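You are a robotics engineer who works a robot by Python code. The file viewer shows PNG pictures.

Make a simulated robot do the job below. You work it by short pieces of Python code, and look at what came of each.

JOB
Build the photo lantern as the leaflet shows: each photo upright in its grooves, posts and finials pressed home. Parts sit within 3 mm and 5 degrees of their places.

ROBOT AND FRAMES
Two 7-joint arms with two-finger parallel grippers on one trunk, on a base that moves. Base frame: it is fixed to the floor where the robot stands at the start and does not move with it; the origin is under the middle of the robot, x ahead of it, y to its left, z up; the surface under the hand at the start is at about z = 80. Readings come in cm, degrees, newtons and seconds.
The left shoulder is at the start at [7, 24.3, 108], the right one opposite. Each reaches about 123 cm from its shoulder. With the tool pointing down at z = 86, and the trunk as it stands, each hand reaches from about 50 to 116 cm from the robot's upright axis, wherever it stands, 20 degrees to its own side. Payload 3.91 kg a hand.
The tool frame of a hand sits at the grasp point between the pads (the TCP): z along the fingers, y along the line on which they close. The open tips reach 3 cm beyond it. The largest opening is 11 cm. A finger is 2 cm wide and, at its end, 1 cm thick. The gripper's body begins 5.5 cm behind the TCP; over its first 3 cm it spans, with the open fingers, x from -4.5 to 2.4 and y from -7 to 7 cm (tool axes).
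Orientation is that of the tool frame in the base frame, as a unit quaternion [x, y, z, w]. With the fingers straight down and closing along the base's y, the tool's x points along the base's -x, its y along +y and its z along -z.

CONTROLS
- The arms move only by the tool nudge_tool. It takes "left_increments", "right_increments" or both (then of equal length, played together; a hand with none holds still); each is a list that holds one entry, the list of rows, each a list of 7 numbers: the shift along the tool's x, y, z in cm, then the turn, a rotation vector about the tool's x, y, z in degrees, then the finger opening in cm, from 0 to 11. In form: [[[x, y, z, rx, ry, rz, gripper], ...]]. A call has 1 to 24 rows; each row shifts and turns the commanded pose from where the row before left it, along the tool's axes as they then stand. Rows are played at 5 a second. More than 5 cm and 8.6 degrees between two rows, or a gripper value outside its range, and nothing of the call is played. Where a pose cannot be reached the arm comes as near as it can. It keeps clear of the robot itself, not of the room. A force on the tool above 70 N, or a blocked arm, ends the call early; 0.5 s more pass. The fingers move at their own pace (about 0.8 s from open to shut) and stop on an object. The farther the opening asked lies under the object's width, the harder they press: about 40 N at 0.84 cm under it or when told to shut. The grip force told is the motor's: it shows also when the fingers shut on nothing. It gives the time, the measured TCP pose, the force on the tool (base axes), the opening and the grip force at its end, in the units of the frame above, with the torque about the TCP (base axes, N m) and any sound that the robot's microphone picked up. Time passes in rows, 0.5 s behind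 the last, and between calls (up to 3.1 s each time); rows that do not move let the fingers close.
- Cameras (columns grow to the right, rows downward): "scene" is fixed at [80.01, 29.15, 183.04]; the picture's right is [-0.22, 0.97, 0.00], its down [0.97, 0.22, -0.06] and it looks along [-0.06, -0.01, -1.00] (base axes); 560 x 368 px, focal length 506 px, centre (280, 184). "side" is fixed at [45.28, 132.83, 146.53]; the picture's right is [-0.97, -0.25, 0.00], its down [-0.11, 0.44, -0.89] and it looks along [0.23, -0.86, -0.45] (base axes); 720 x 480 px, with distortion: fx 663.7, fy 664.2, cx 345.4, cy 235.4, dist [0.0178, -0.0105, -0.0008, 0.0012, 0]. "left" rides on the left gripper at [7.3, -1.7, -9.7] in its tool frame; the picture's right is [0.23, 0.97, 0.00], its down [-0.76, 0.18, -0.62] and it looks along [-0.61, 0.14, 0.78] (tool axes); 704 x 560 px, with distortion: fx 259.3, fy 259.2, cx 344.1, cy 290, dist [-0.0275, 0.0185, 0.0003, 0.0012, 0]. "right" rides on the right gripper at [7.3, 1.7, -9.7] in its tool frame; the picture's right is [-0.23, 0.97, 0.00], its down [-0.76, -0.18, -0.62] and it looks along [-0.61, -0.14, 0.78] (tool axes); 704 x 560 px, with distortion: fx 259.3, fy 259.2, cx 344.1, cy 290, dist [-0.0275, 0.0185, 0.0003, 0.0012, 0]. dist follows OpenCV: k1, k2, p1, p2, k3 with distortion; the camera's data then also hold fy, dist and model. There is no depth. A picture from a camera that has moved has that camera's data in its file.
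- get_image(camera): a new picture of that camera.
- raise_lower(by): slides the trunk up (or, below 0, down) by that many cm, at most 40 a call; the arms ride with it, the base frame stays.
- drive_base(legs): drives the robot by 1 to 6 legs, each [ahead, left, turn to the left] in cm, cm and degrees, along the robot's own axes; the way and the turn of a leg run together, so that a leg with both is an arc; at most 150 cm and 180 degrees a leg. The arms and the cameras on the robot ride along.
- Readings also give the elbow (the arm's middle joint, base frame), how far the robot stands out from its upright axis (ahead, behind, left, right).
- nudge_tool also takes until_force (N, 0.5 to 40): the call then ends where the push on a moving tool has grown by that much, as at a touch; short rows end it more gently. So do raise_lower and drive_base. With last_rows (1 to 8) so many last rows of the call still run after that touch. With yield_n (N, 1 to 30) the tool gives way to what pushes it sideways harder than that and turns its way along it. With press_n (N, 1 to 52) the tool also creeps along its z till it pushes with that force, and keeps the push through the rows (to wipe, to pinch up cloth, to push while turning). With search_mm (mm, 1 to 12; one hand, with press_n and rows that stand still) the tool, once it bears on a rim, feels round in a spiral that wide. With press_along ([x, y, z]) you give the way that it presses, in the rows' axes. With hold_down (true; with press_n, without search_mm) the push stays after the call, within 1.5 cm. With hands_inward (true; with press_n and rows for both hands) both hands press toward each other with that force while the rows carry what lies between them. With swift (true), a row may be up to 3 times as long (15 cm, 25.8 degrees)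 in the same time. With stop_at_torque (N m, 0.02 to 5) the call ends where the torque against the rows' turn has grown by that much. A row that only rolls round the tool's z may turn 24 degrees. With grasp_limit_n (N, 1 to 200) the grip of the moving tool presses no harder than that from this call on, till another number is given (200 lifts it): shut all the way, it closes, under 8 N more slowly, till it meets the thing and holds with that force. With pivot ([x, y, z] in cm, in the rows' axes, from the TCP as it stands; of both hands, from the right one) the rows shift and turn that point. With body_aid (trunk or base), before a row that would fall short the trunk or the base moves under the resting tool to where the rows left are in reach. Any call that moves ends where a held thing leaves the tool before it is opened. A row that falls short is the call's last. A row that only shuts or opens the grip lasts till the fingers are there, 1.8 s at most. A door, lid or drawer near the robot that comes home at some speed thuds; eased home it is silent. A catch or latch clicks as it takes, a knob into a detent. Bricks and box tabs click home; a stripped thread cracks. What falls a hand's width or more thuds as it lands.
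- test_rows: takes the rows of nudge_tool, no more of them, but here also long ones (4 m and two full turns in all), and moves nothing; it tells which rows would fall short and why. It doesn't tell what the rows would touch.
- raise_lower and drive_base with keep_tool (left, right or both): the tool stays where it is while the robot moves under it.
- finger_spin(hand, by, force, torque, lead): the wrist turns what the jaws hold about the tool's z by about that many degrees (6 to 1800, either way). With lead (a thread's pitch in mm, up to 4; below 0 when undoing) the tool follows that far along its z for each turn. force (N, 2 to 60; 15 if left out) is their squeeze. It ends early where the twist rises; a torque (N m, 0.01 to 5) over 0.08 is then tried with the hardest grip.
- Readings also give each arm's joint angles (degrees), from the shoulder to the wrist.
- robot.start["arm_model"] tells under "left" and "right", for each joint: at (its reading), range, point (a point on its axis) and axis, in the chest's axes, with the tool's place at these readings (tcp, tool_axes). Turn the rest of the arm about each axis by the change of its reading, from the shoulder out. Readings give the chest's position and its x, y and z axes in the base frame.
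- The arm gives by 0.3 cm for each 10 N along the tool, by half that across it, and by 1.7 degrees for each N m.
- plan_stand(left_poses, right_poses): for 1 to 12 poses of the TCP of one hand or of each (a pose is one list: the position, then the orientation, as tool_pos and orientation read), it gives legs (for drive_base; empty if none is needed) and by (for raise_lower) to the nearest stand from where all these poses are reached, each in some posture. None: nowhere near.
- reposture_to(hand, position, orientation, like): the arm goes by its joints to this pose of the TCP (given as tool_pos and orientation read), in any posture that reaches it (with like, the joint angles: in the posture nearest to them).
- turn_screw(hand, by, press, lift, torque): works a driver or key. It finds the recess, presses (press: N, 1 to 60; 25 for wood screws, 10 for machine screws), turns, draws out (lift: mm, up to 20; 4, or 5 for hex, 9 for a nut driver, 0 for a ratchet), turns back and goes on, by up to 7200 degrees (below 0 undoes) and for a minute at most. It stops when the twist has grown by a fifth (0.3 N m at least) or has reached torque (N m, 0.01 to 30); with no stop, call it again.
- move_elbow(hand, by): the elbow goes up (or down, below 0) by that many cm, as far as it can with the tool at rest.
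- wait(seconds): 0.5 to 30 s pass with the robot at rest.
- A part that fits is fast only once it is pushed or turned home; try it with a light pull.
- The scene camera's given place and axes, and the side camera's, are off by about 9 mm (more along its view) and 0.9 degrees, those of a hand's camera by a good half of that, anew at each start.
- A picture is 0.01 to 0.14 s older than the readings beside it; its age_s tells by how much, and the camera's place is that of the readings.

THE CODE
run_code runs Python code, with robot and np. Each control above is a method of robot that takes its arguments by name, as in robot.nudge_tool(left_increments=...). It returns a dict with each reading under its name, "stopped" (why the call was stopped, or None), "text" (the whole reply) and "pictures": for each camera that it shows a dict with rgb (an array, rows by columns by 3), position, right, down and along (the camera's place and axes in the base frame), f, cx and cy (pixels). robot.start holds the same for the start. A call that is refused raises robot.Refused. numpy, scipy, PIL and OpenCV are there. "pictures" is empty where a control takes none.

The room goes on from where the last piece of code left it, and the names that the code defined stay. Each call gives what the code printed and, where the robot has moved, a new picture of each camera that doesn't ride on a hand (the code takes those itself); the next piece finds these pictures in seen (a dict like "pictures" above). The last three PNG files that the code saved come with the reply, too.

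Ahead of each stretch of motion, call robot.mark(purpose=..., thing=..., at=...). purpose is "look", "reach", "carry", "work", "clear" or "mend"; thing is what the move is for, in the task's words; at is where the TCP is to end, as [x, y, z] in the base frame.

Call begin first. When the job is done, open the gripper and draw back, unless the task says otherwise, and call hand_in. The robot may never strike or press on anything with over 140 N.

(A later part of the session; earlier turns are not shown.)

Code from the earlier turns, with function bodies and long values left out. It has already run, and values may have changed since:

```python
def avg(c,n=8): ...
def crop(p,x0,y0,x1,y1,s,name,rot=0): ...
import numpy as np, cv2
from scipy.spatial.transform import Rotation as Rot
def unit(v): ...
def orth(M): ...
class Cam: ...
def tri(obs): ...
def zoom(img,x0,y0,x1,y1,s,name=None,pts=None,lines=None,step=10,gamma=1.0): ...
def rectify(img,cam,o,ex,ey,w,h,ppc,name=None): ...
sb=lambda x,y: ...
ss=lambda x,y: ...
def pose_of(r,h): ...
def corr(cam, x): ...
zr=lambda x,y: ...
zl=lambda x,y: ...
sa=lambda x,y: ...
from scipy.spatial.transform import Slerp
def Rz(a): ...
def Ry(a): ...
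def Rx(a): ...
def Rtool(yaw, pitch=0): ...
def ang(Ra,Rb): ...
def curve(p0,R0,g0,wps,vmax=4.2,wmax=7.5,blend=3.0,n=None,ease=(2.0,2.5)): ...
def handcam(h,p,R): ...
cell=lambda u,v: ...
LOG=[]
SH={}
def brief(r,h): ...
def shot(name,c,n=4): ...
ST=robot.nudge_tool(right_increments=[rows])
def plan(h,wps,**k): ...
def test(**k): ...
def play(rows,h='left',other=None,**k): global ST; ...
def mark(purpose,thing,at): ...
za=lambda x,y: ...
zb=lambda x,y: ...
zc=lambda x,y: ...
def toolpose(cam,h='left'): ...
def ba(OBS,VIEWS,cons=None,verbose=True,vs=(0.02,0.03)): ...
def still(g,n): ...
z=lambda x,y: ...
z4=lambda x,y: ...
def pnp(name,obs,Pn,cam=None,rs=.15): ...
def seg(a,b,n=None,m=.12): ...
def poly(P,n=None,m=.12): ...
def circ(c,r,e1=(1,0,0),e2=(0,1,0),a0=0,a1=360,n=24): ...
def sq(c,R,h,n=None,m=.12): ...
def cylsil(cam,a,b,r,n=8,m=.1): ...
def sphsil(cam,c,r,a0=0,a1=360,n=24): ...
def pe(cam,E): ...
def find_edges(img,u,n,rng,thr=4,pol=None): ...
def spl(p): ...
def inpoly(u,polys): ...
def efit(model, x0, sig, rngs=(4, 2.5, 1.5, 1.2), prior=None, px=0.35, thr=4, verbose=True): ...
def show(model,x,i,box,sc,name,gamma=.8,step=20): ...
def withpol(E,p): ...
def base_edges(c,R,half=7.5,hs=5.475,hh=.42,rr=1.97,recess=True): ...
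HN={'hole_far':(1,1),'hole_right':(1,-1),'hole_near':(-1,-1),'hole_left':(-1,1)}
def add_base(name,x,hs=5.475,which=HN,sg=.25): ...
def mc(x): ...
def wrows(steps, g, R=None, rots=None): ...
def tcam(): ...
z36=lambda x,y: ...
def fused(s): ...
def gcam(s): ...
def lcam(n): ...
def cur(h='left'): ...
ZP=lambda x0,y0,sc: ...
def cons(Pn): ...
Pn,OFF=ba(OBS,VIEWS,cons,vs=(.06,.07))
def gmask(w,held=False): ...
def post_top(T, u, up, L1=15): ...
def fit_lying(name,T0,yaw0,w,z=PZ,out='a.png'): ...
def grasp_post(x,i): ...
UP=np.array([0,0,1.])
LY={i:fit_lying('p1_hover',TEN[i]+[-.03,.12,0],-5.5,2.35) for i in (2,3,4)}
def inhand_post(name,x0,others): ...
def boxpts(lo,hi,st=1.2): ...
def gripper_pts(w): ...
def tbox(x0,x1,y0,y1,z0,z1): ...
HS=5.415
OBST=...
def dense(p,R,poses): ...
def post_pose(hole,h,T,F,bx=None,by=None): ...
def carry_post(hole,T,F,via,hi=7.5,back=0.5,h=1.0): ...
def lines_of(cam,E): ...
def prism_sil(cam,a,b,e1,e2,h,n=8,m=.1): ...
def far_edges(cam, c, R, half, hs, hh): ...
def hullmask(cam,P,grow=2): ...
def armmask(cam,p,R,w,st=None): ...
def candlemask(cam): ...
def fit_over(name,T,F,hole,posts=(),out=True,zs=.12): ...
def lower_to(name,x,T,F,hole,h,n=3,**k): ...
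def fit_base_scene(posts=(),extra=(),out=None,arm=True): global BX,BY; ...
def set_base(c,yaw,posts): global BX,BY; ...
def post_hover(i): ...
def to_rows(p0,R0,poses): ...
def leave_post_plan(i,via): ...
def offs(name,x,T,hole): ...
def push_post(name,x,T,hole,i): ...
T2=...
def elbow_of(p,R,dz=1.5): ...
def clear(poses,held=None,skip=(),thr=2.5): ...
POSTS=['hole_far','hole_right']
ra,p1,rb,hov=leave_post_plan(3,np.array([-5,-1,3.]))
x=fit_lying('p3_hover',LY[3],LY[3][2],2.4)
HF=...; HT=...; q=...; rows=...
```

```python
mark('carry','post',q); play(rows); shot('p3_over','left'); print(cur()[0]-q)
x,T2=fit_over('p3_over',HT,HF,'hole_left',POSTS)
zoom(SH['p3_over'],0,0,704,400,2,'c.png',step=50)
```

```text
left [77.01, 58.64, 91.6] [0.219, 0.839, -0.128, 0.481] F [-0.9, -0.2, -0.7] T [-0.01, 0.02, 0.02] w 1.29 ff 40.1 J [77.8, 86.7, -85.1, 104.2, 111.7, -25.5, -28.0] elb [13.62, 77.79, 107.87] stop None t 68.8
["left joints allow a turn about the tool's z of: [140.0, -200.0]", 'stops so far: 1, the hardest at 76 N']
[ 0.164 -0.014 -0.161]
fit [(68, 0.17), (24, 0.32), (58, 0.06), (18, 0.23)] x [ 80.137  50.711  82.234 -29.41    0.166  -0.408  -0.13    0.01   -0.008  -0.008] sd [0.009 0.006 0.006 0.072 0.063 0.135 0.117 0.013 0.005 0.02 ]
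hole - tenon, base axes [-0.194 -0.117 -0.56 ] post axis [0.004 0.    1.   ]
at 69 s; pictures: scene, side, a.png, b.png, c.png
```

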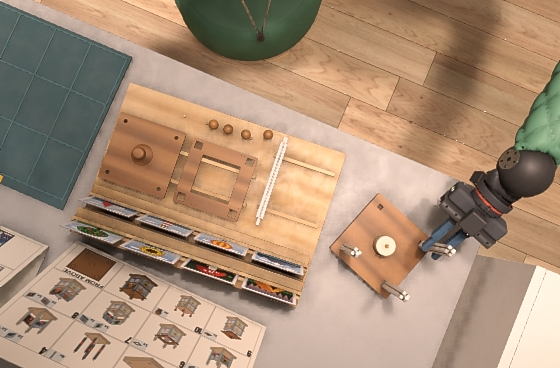

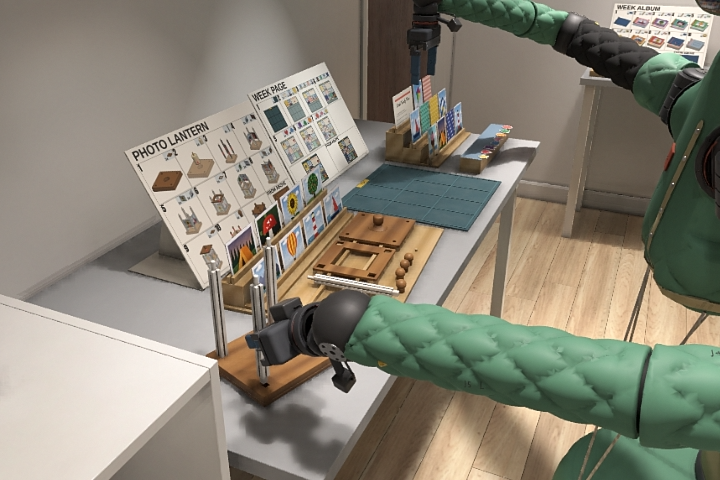

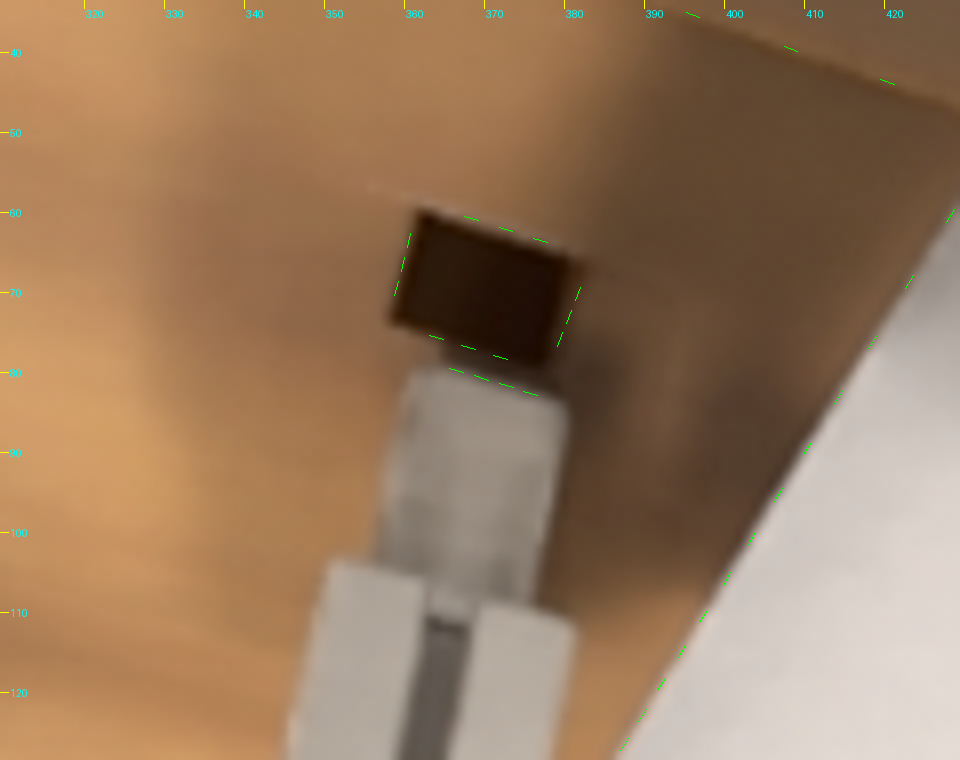

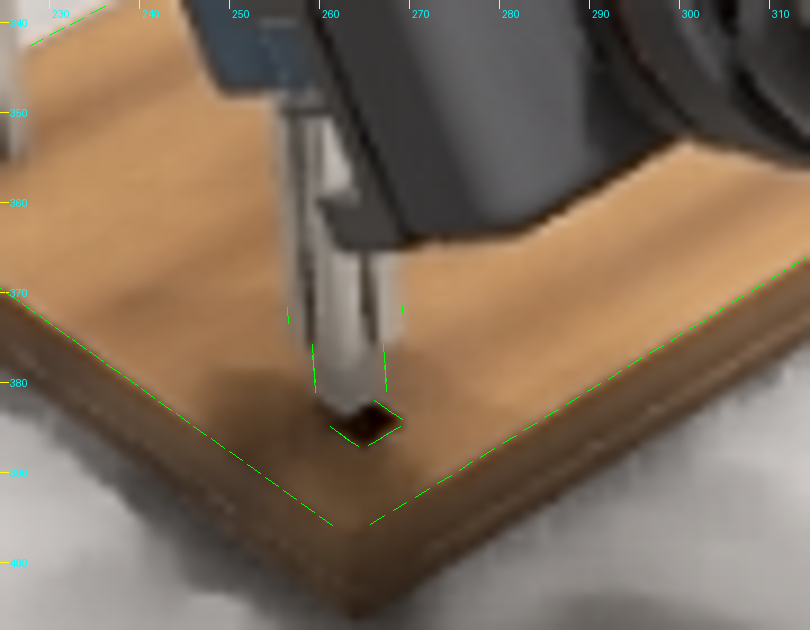

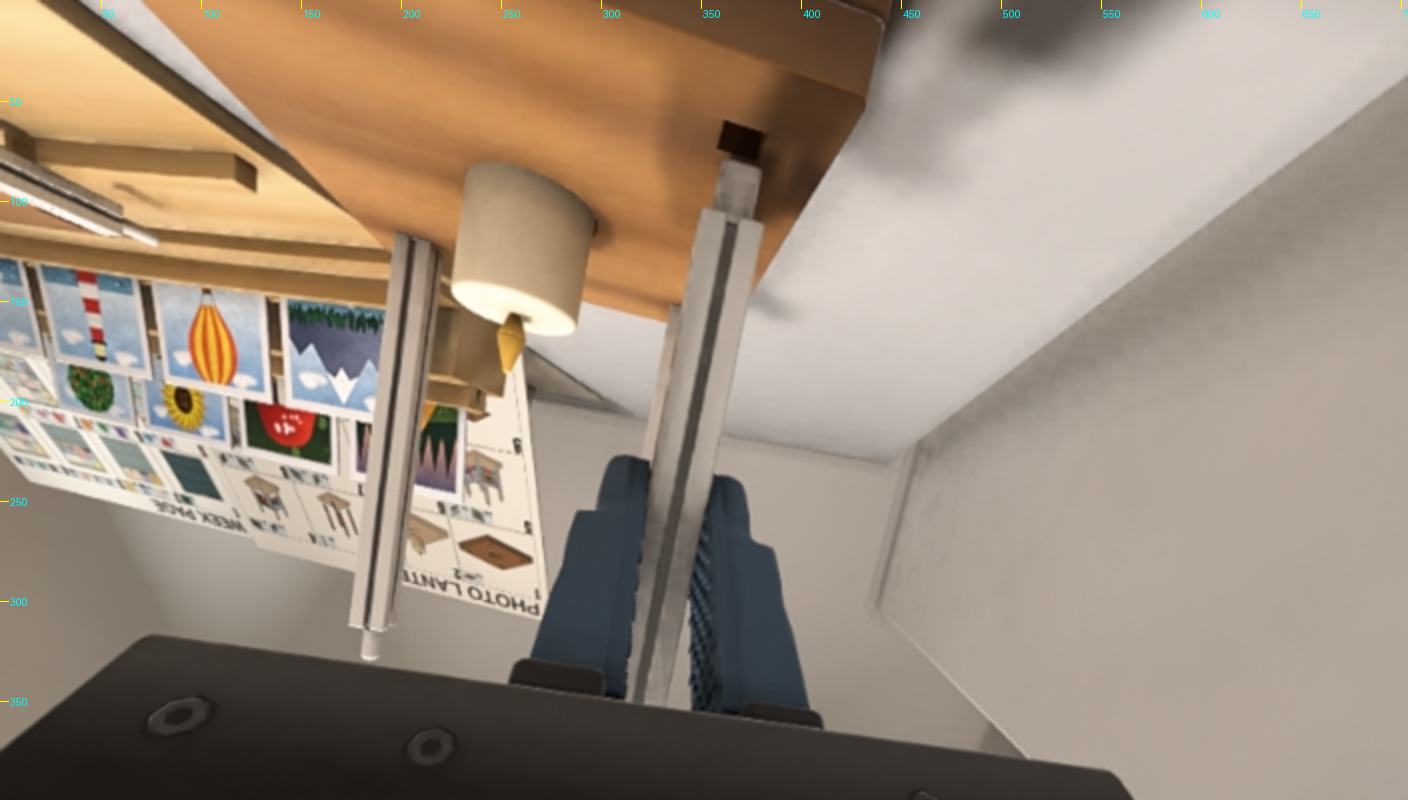

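```python
lower_to('p3_over',x,T2,HF,'hole_left',.25,n=2)
shot('p3_over2','left'); x,T2=fit_over('p3_over2',HT,HF,'hole_left',POSTS)
if np.linalg.norm(offs('p3_over2',x,T2,'hole_left')[:2])<.12: x,T2=push_post('p3_over2',x,T2,'hole_left',3)
```

```text
left [76.73, 58.68, 91.2] [0.22, 0.836, -0.127, 0.486] F [0.3, 0.5, -0.5] T [-0.02, -0.01, -0.01] w 1.29 ff 40.2 J [77.4, 87.0, -85.2, 104.5, 112.1, -24.7, -28.7] elb [13.5, 77.96, 107.89] stop None t 69.6
["left joints allow a turn about the tool's z of: [140.0, -200.0]", 'stops so far: 1, the hardest at 76 N']
cmd [-0.265 -0.008 -0.315] got [-0.279  0.037 -0.374]
fit [(72, 0.16), (22, 0.35), (56, 0.07), (12, 0.2)] x [ 80.18   50.873  82.143 -29.426   0.209  -0.244  -0.221   0.019  -0.007   0.003] sd [0.008 0.006 0.005 0.059 0.062 0.133 0.115 0.014 0.005 0.02 ]
hole - tenon, base axes [-0.034  0.109 -0.296] post axis [-0.005 -0.     1.   ]
left [76.76, 58.73, 89.99] [0.22, 0.837, -0.128, 0.485] F [0.9, 0.7, 0.5] T [0.02, 0.01, 0.02] w 1.29 ff 39.5 J [76.1, 86.9, -85.2, 104.3, 112.9, -23.6, -30.1] elb [13.68, 77.99, 107.58] stop stopped in row 12 (left hand): the force on the tool changed by as much as was asked; the commanded pose now lies on the row's line, as far along as the tool got t 72.5
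["left joints allow a turn about the tool's z of: [140.0, -200.0]", 'heard: snap', 'stops so far: 1, the hardest at 76 N', "stopped in row 12 (left hand): the force on the tool changed by as much as was asked; the commanded pose now lies on the row's line, as far along as the tool got"]
[-0.056  0.026 -1.247]
fit [(85, 0.18), (20, 0.31), (45, 0.07), (8, 0.33)] x [ 80.119  50.802  82.309 -29.078   0.202  -0.286  -0.063   0.     -0.008  -0.   ] sd [0.008 0.006 0.004 0.06  0.068 0.144 0.126 0.03  0.005 0.024]
hole - tenon, base axes [-0.012  0.002  1.137] post axis [-0.003  0.     1.   ]
at 73 s; pictures: scene, side, a.png, b.png
```

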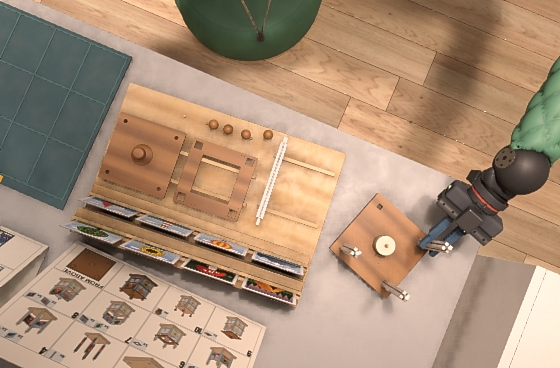

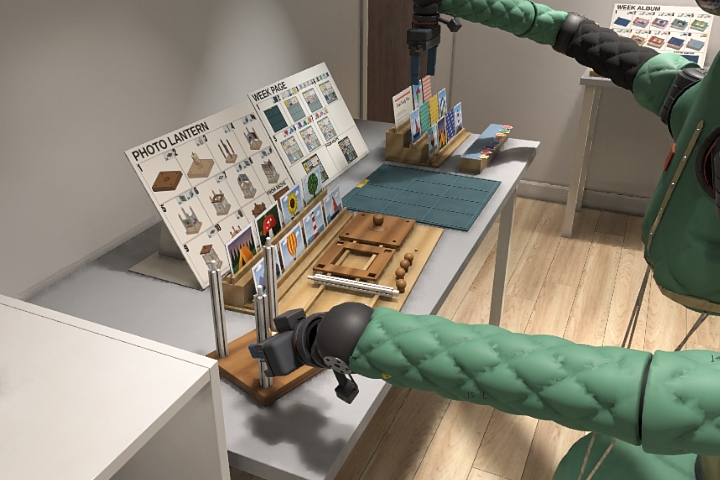

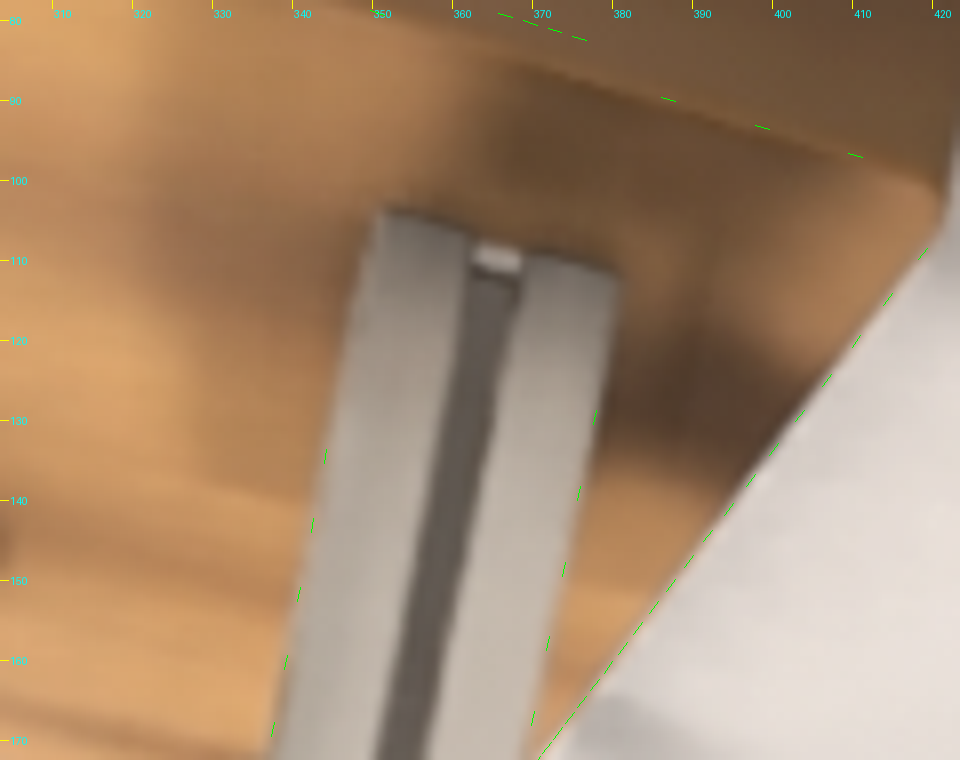

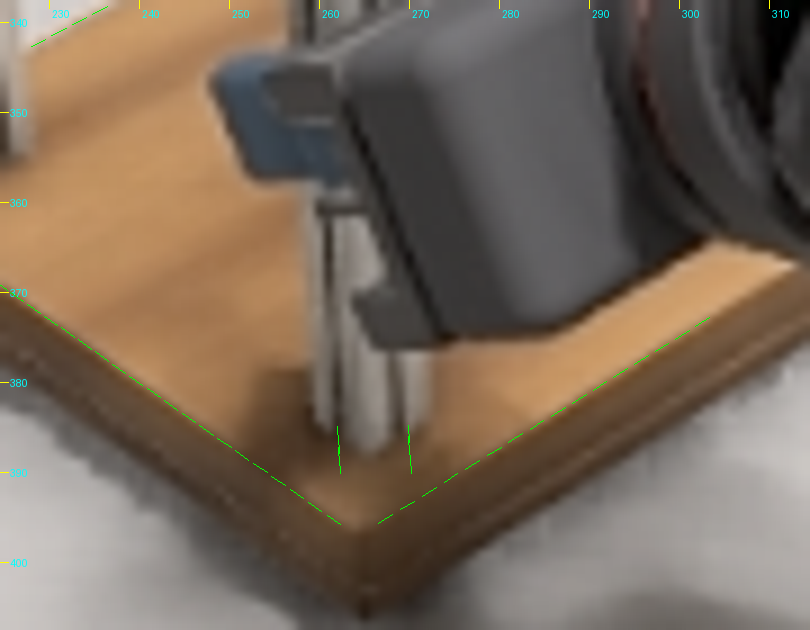

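```python
POSTS=['hole_far','hole_right','hole_left']; set_base([80.15,50.78,82.25],-29.25,POSTS)
ra,p1,rb,hov=leave_post_plan(4,np.array([-6,-1,3.])); print(len(rb))
```

```text
clearances {('fing', 'hole_left'): (1.37, 2), ('fing', 'parts'): (1.24, 29)} of 30
15
at 73 s; pictures: none, as the robot has not moved
```

```python
def leave_post_plan(i,via,back=5.5):
    p,R=cur(); p1=p-back*R[:,2]; a=curve(p,R,3,[(p1,R,3)],ease=(1.5,1))
    hov,Rg=post_hover(i); sl=Slerp([0,1],Rot.from_matrix([R,Rg]))
    b=curve(p1,R,3,[(p1*.6+hov*.4+via,sl(.4).as_matrix(),2.8),(hov+[0,0,3.5],sl(.92).as_matrix(),2.4),(hov,Rg,2.4)],blend=3,ease=(1.5,3))
    clear(dense(p1,R,b),skip=('tray',)); return still(3,2)+to_rows(p,R,a),p1,to_rows(p1,R,b),hov
ra,p1,rb,hov=leave_post_plan(4,np.array([-7,-1,3.]))
mark('clear','post',p1); play(ra)
mark('reach','post',hov); play(rb); print(cur()[0]-hov)
s=shot('p4_hover','left'); x=fit_lying('p4_hover',LY[4],LY[4][2],2.4); print(LY[4])
if efit.T[0][2].sum()>60 and np.linalg.norm(x[:2]-LY[4][:2])<.3:
    grasp_post(x,4); HT,HF=inhand_post('p4_grip',x,())
    rows,q,S=carry_post('hole_near',HT,HF,np.array([-3,0,9.]),hi=4,back=2,h=.7); print(len(rows),q); test(left=rows)
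```

```text
clearances {('fing', 'hole_left'): (2.33, 1), ('fing', 'parts'): (1.24, 29)} of 30
left [72.41, 61.17, 92.57] [0.219, 0.837, -0.128, 0.485] F [-0.1, 0.2, -0.5] T [-0.02, 0.0, 0.03] w 3.02 ff 0.0 J [76.0, 92.3, -83.4, 107.3, 117.2, -26.0, -33.7] elb [8.72, 78.36, 108.79] stop None t 75.1
["left joints allow a turn about the tool's z of: [130.0, -200.0]", 'stops so far: 1, the hardest at 76 N']
left [71.94, 26.31, 88.04] [0.044, 0.966, 0.012, -0.256] F [0.2, -0.6, 0.0] T [-0.02, 0.03, 0.02] w 2.51 ff 0.0 J [91.0, 47.7, -95.2, 98.6, 111.1, -105.8, 47.5] elb [45.87, 61.56, 109.36] stop None t 79.3
["left joints allow a turn about the tool's z of: [220.0, -130.0]", 'stops so far: 1, the hardest at 76 N']
[-0.132 -0.022  0.378]
fit [(75, 0.24)] x [63.279 27.331 -5.376] sd [0.007 0.006 0.043]
[63.352 27.382 -5.473]
move [ 0.06  -0.014 -3.978]
left [71.97, 26.29, 83.92] [0.046, 0.964, 0.013, -0.262] F [1.0, -0.2, 1.4] T [0.03, 0.01, 0.02] w 1.3 ff 40.2 J [88.1, 47.3, -95.7, 97.7, 109.1, -104.1, 46.6] elb [46.61, 61.64, 106.97] stop stopped in row 6 (left hand): the force on the tool changed by as much as was asked; the commanded pose now lies on the row's line, as far along as the tool got t 81.8
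["left joints allow a turn about the tool's z of: [220.0, -130.0]", 'stops so far: 1, the hardest at 76 N', "stopped in row 6 (left hand): the force on the tool changed by as much as was asked; the commanded pose now lies on the row's line, as far along as the tool got"]
[-0.029  0.019 -0.131] 0.37503268527433187
fit [(48, 0.19)] x [63.313 27.354 -5.386] sd [0.005 0.004 0.053]
tenon in tool [6.903 0.002 5.7  ] u [-0.863  0.001 -0.506] up [ 0.506  0.001 -0.863]
clearances {('fing', 'parts'): (-1.46, 0), ('held', 'parts'): (-0.78, 0), ('held', 'fins'): (1.73, 1), ('held', 'base'): (0.7, 31)} of 32
16 [71.53  49.392 91.788]
every row is in reach
at 82 s; pictures: scene, side, a.png, b.png
```

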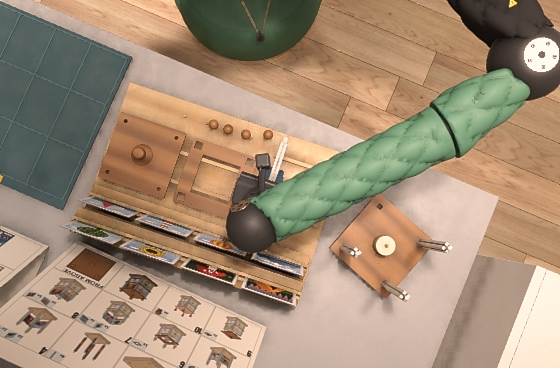

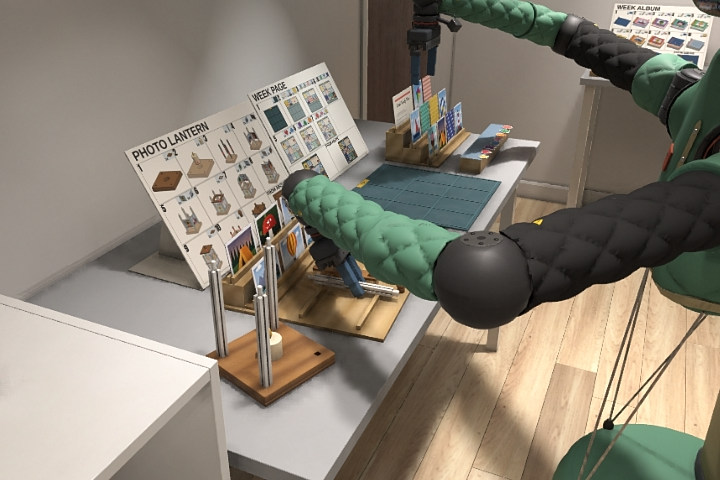

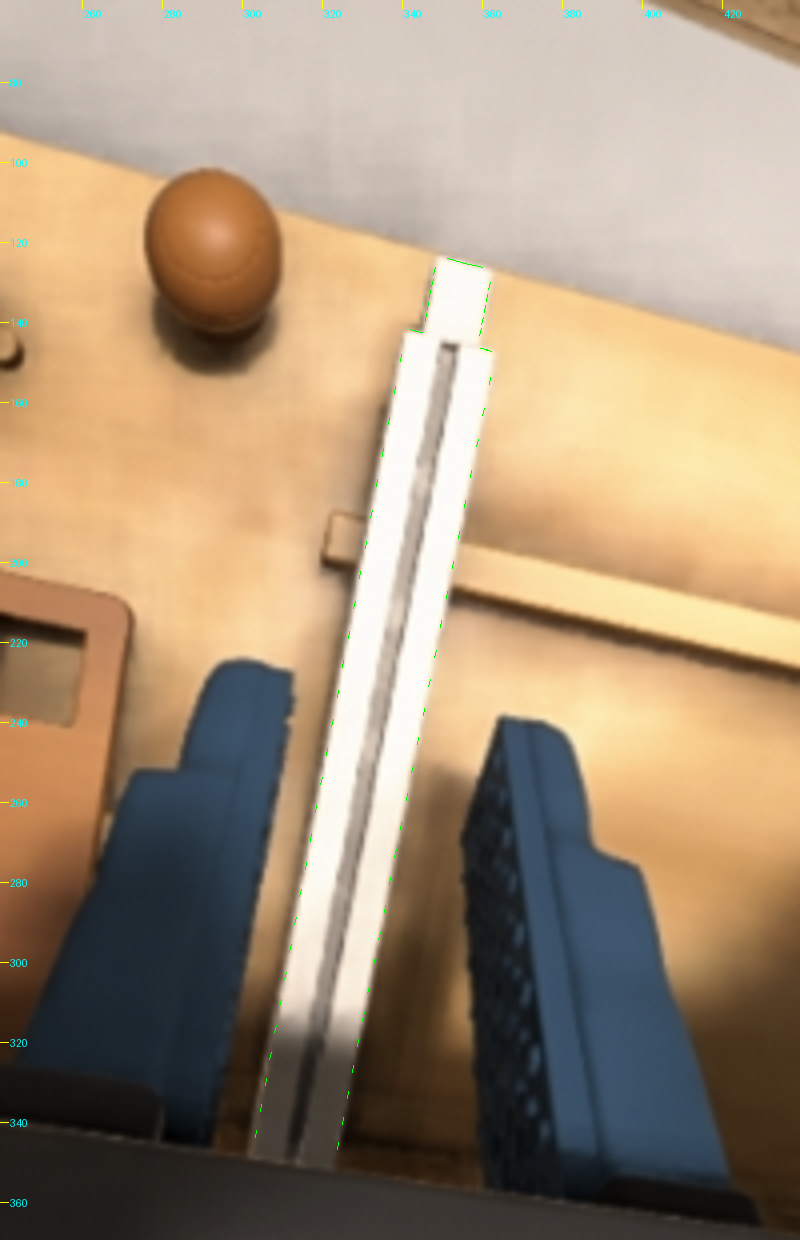

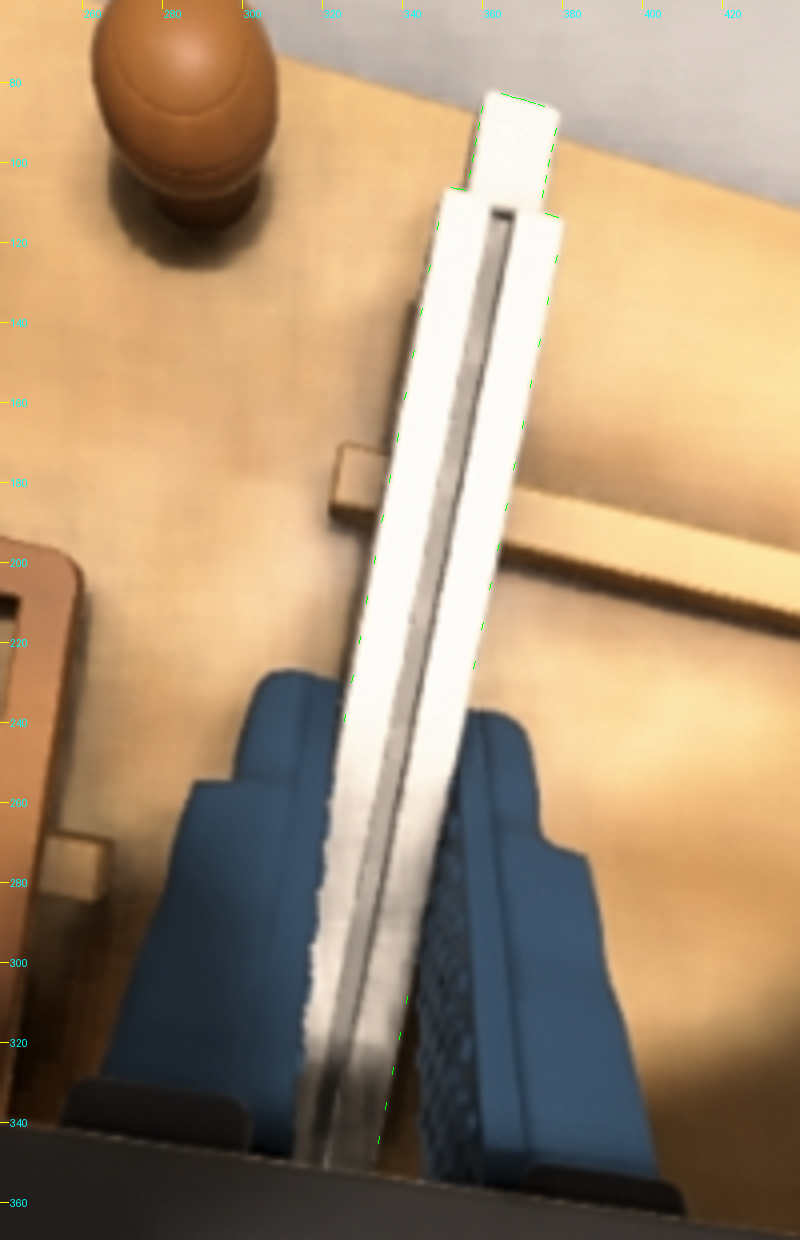

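```python
mark('carry','post',q); play(rows); shot('p4_over','left'); print(cur()[0]-q)
x,T2=fit_over('p4_over',HT,HF,'hole_near',POSTS)
zoom(SH['p4_over'],0,0,704,400,2,'c.png',step=50)
```

```text
left [71.57, 49.14, 91.58] [0.217, 0.839, -0.127, 0.483] F [0.7, -0.3, 0.4] T [-0.01, 0.01, -0.02] w 1.3 ff 39.8 J [76.8, 89.1, -84.7, 118.3, 85.1, -23.0, 1.1] elb [11.32, 78.03, 108.08] stop None t 85.9
["left joints allow a turn about the tool's z of: [170.0, -170.0]", 'stops so far: 1, the hardest at 76 N']
[ 0.195 -0.067 -0.125]
fit [(91, 0.12), (24, 0.21), (99, 0.07), (27, 0.23)] x [ 80.159  50.68   82.339 -28.963   0.24   -0.382  -0.006   0.029   0.007   0.051] sd [0.008 0.005 0.006 0.032 0.034 0.083 0.067 0.012 0.005 0.018]
hole - tenon, base axes [-0.11  -0.118 -0.522] post axis [-0.002  0.006  1.   ]
at 86 s; pictures: scene, side, a.png, b.png, c.png
```

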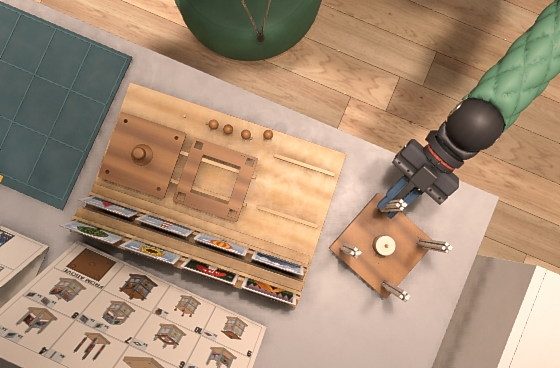

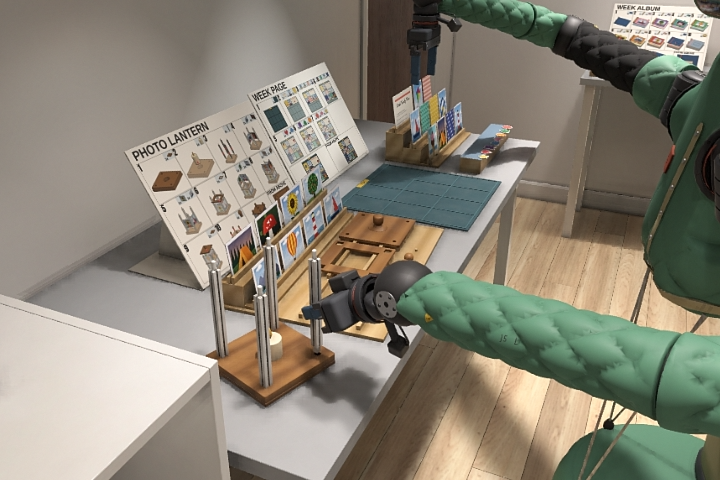

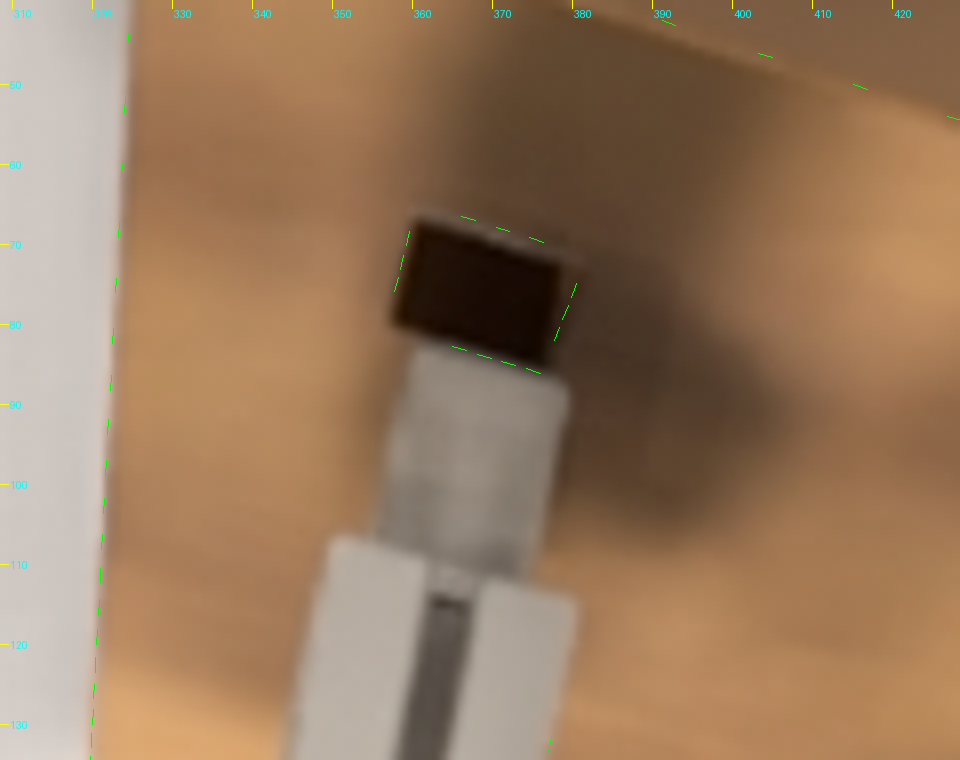

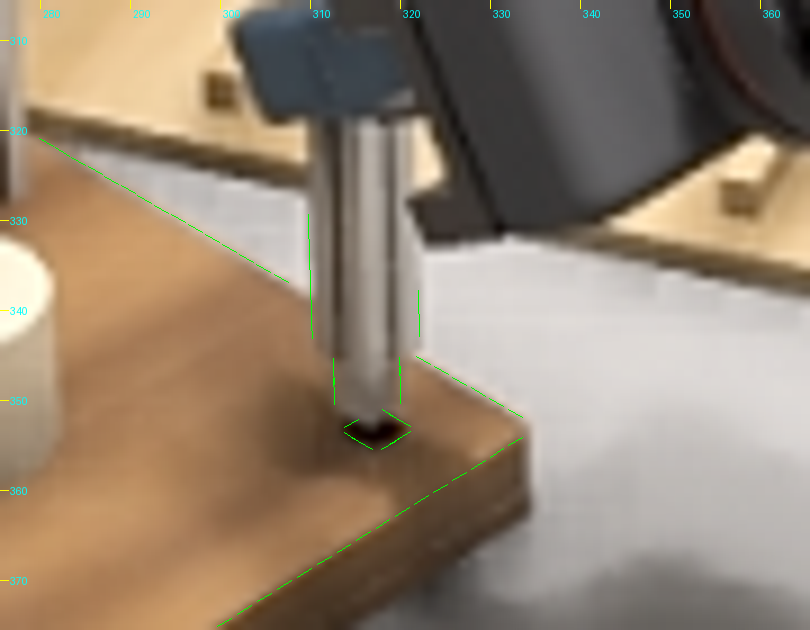

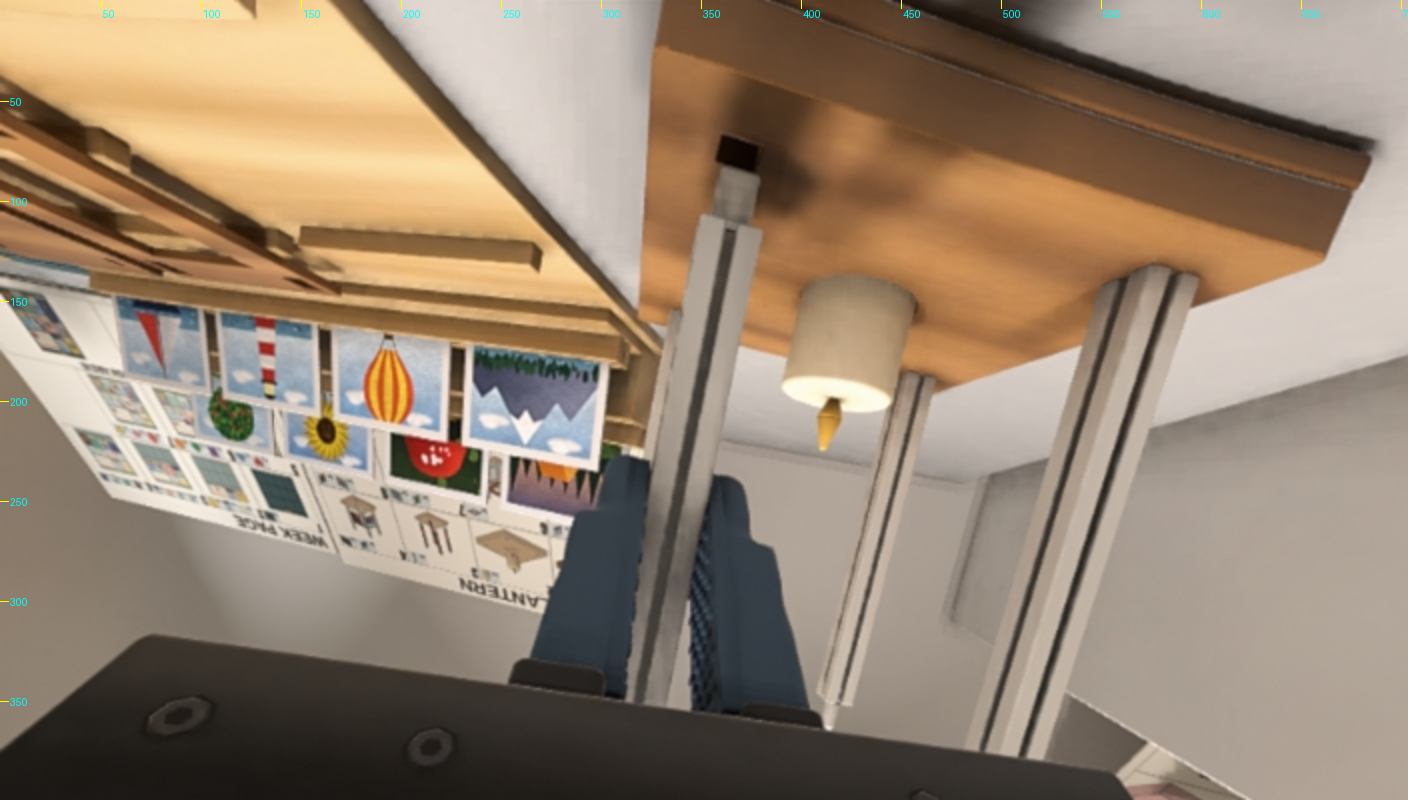

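```python
lower_to('p4_over',x,T2,HF,'hole_near',.25,n=2)
shot('p4_over2','left'); x,T2=fit_over('p4_over2',HT,HF,'hole_near',POSTS)
if np.linalg.norm(offs('p4_over2',x,T2,'hole_near')[:2])<.12: x,T2=push_post('p4_over2',x,T2,'hole_near',4)
```

```text
left [71.41, 49.02, 91.34] [0.218, 0.841, -0.124, 0.48] F [-0.6, -0.1, 0.9] T [-0.01, 0.01, -0.01] w 1.3 ff 39.7 J [76.7, 89.1, -84.7, 118.6, 84.0, -23.3, 1.9] elb [11.32, 78.03, 108.08] stop None t 86.6
["left joints allow a turn about the tool's z of: [170.0, -170.0]", 'stops so far: 1, the hardest at 76 N']
cmd [-0.137 -0.107 -0.265] got [-0.273 -0.174 -0.256]
fit [(93, 0.13), (23, 0.14), (98, 0.06), (26, 0.15)] x [ 80.078  50.699  82.194 -28.901   0.153  -0.357  -0.145   0.025   0.009   0.042] sd [0.008 0.005 0.006 0.035 0.034 0.083 0.067 0.012 0.005 0.018]
hole - tenon, base axes [ 0.03   0.094 -0.396] post axis [ 0.003 -0.002  1.   ]
left [71.36, 49.15, 89.8] [0.218, 0.84, -0.124, 0.481] F [-1.3, 0.6, 3.2] T [-0.02, -0.06, 0.0] w 1.3 ff 39.7 J [75.4, 89.0, -85.2, 118.3, 83.1, -21.6, 1.9] elb [11.74, 78.31, 107.61] stop stopped in row 13 (left hand): the force on the tool changed by as much as was asked; the commanded pose now lies on the row's line, as far along as the tool got t 89.7
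["left joints allow a turn about the tool's z of: [170.0, -170.0]", 'heard: snap', 'stops so far: 1, the hardest at 76 N', "stopped in row 13 (left hand): the force on the tool changed by as much as was asked; the commanded pose now lies on the row's line, as far along as the tool got"]
[ 0.043  0.176 -1.524]
fit [(87, 0.12), (20, 0.45), (86, 0.06), (21, 0.13)] x [ 79.99   50.769  82.242 -29.381   0.176  -0.274  -0.058   0.     -0.004   0.056] sd [0.009 0.006 0.005 0.042 0.036 0.086 0.071 0.03  0.005 0.02 ]
hole - tenon, base axes [-0.09  -0.012  1.197] post axis [-0.    -0.001  1.   ]
at 90 s; pictures: scene, side, a.png, b.png
```

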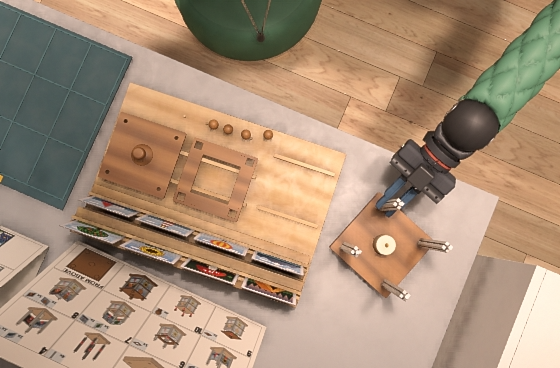

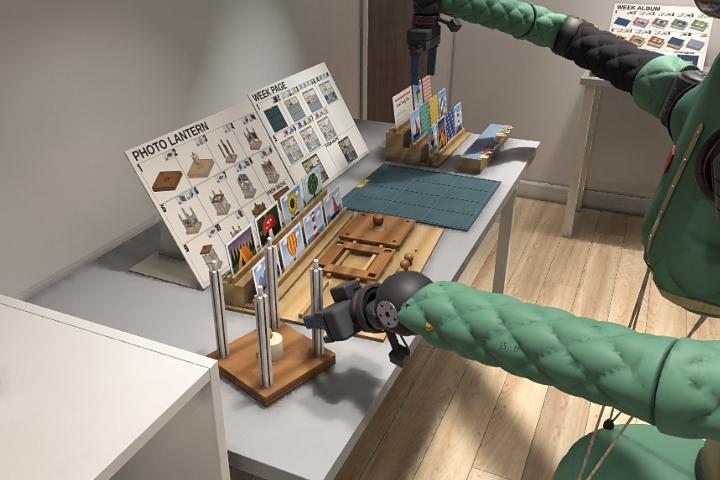

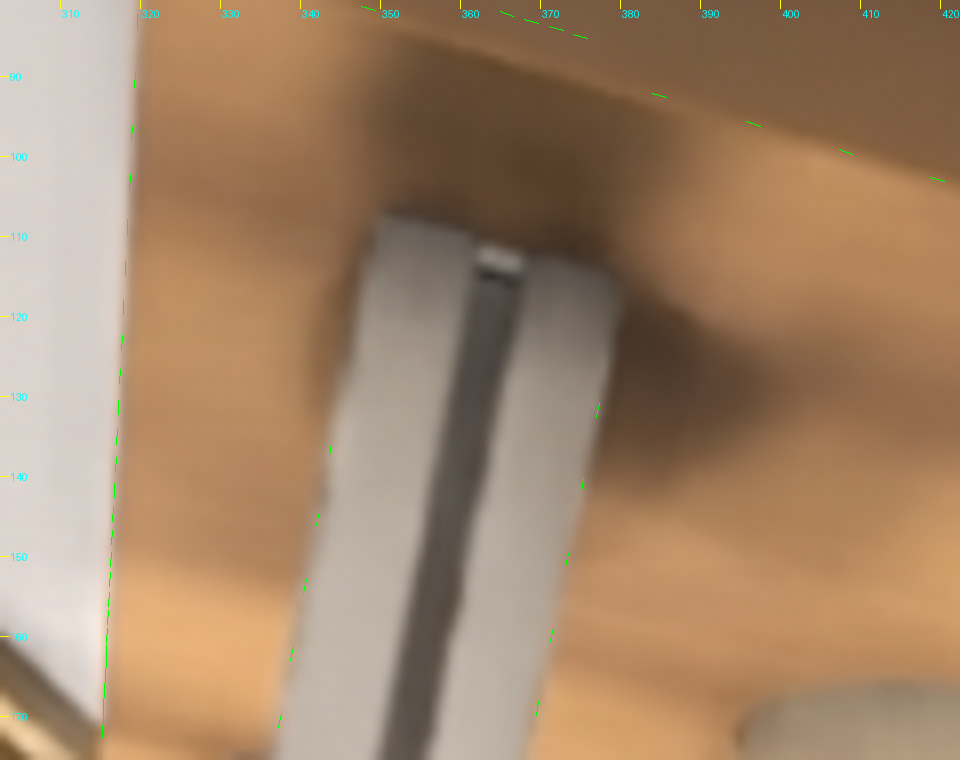

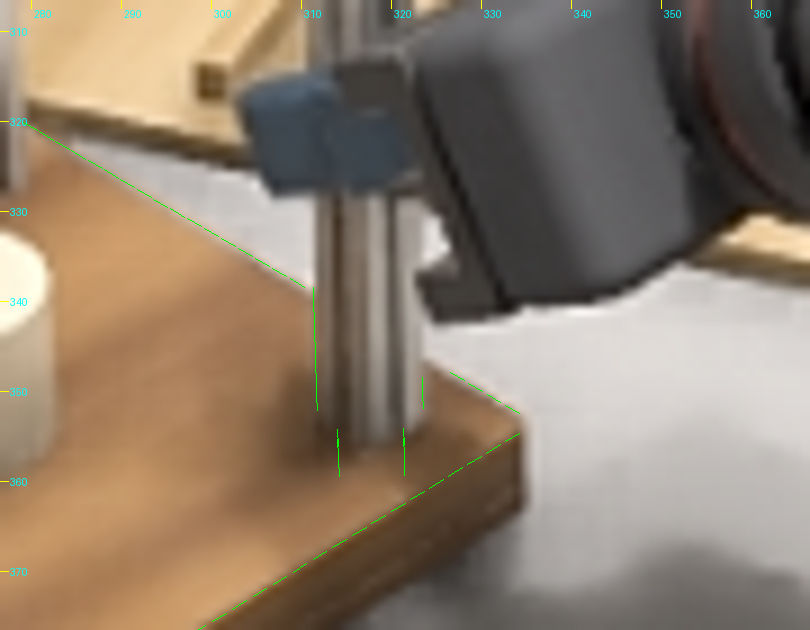

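```python
POSTS=list(HN); set_base([80.05,50.75,82.25],-29.25,POSTS)
# photo model: top-edge centre c, yaw, lean; front face
def photo_R(yaw,lean=0,roll=0): return Rz(yaw)@Ry(lean)@Rx(roll)   # x: normal (away from robot), y: along, z: up
def photo_edges(c,R,W,H,x=0,n=12,bottom=False):
    P=lambda y,z:c+R@np.array([x,y,z]); E=[seg(P(-W/2,0),P(W/2,0),n,.06),seg(P(-W/2,0),P(-W/2,-H),n,.08),seg(P(W/2,0),P(W/2,-H),n,.08)]
    if bottom: E.append(seg(P(-W/2,-H),P(W/2,-H),n,.06))
    return np.vstack(E)
zoom(SH['p2_over'],0,100,330,290,4.7,'a.png',gamma=1.5)
zoom(SH['p3_over'],165,285,210,340,14,'b.png',gamma=1.5,step=5)
zoom(SH['p4_over2'],0,130,330,280,4.7,'c.png',gamma=1.5)
print(Pn['mountTL'],Pn['mountTR'],Pn['tentTL'],Pn['tentTR'])
```

```text
[88.659 36.104 89.064] [87.793 26.095 89.057] [93.663 35.698 93.063] [92.655 25.864 93.138]
at 90 s; pictures: a.png, b.png, c.png
```

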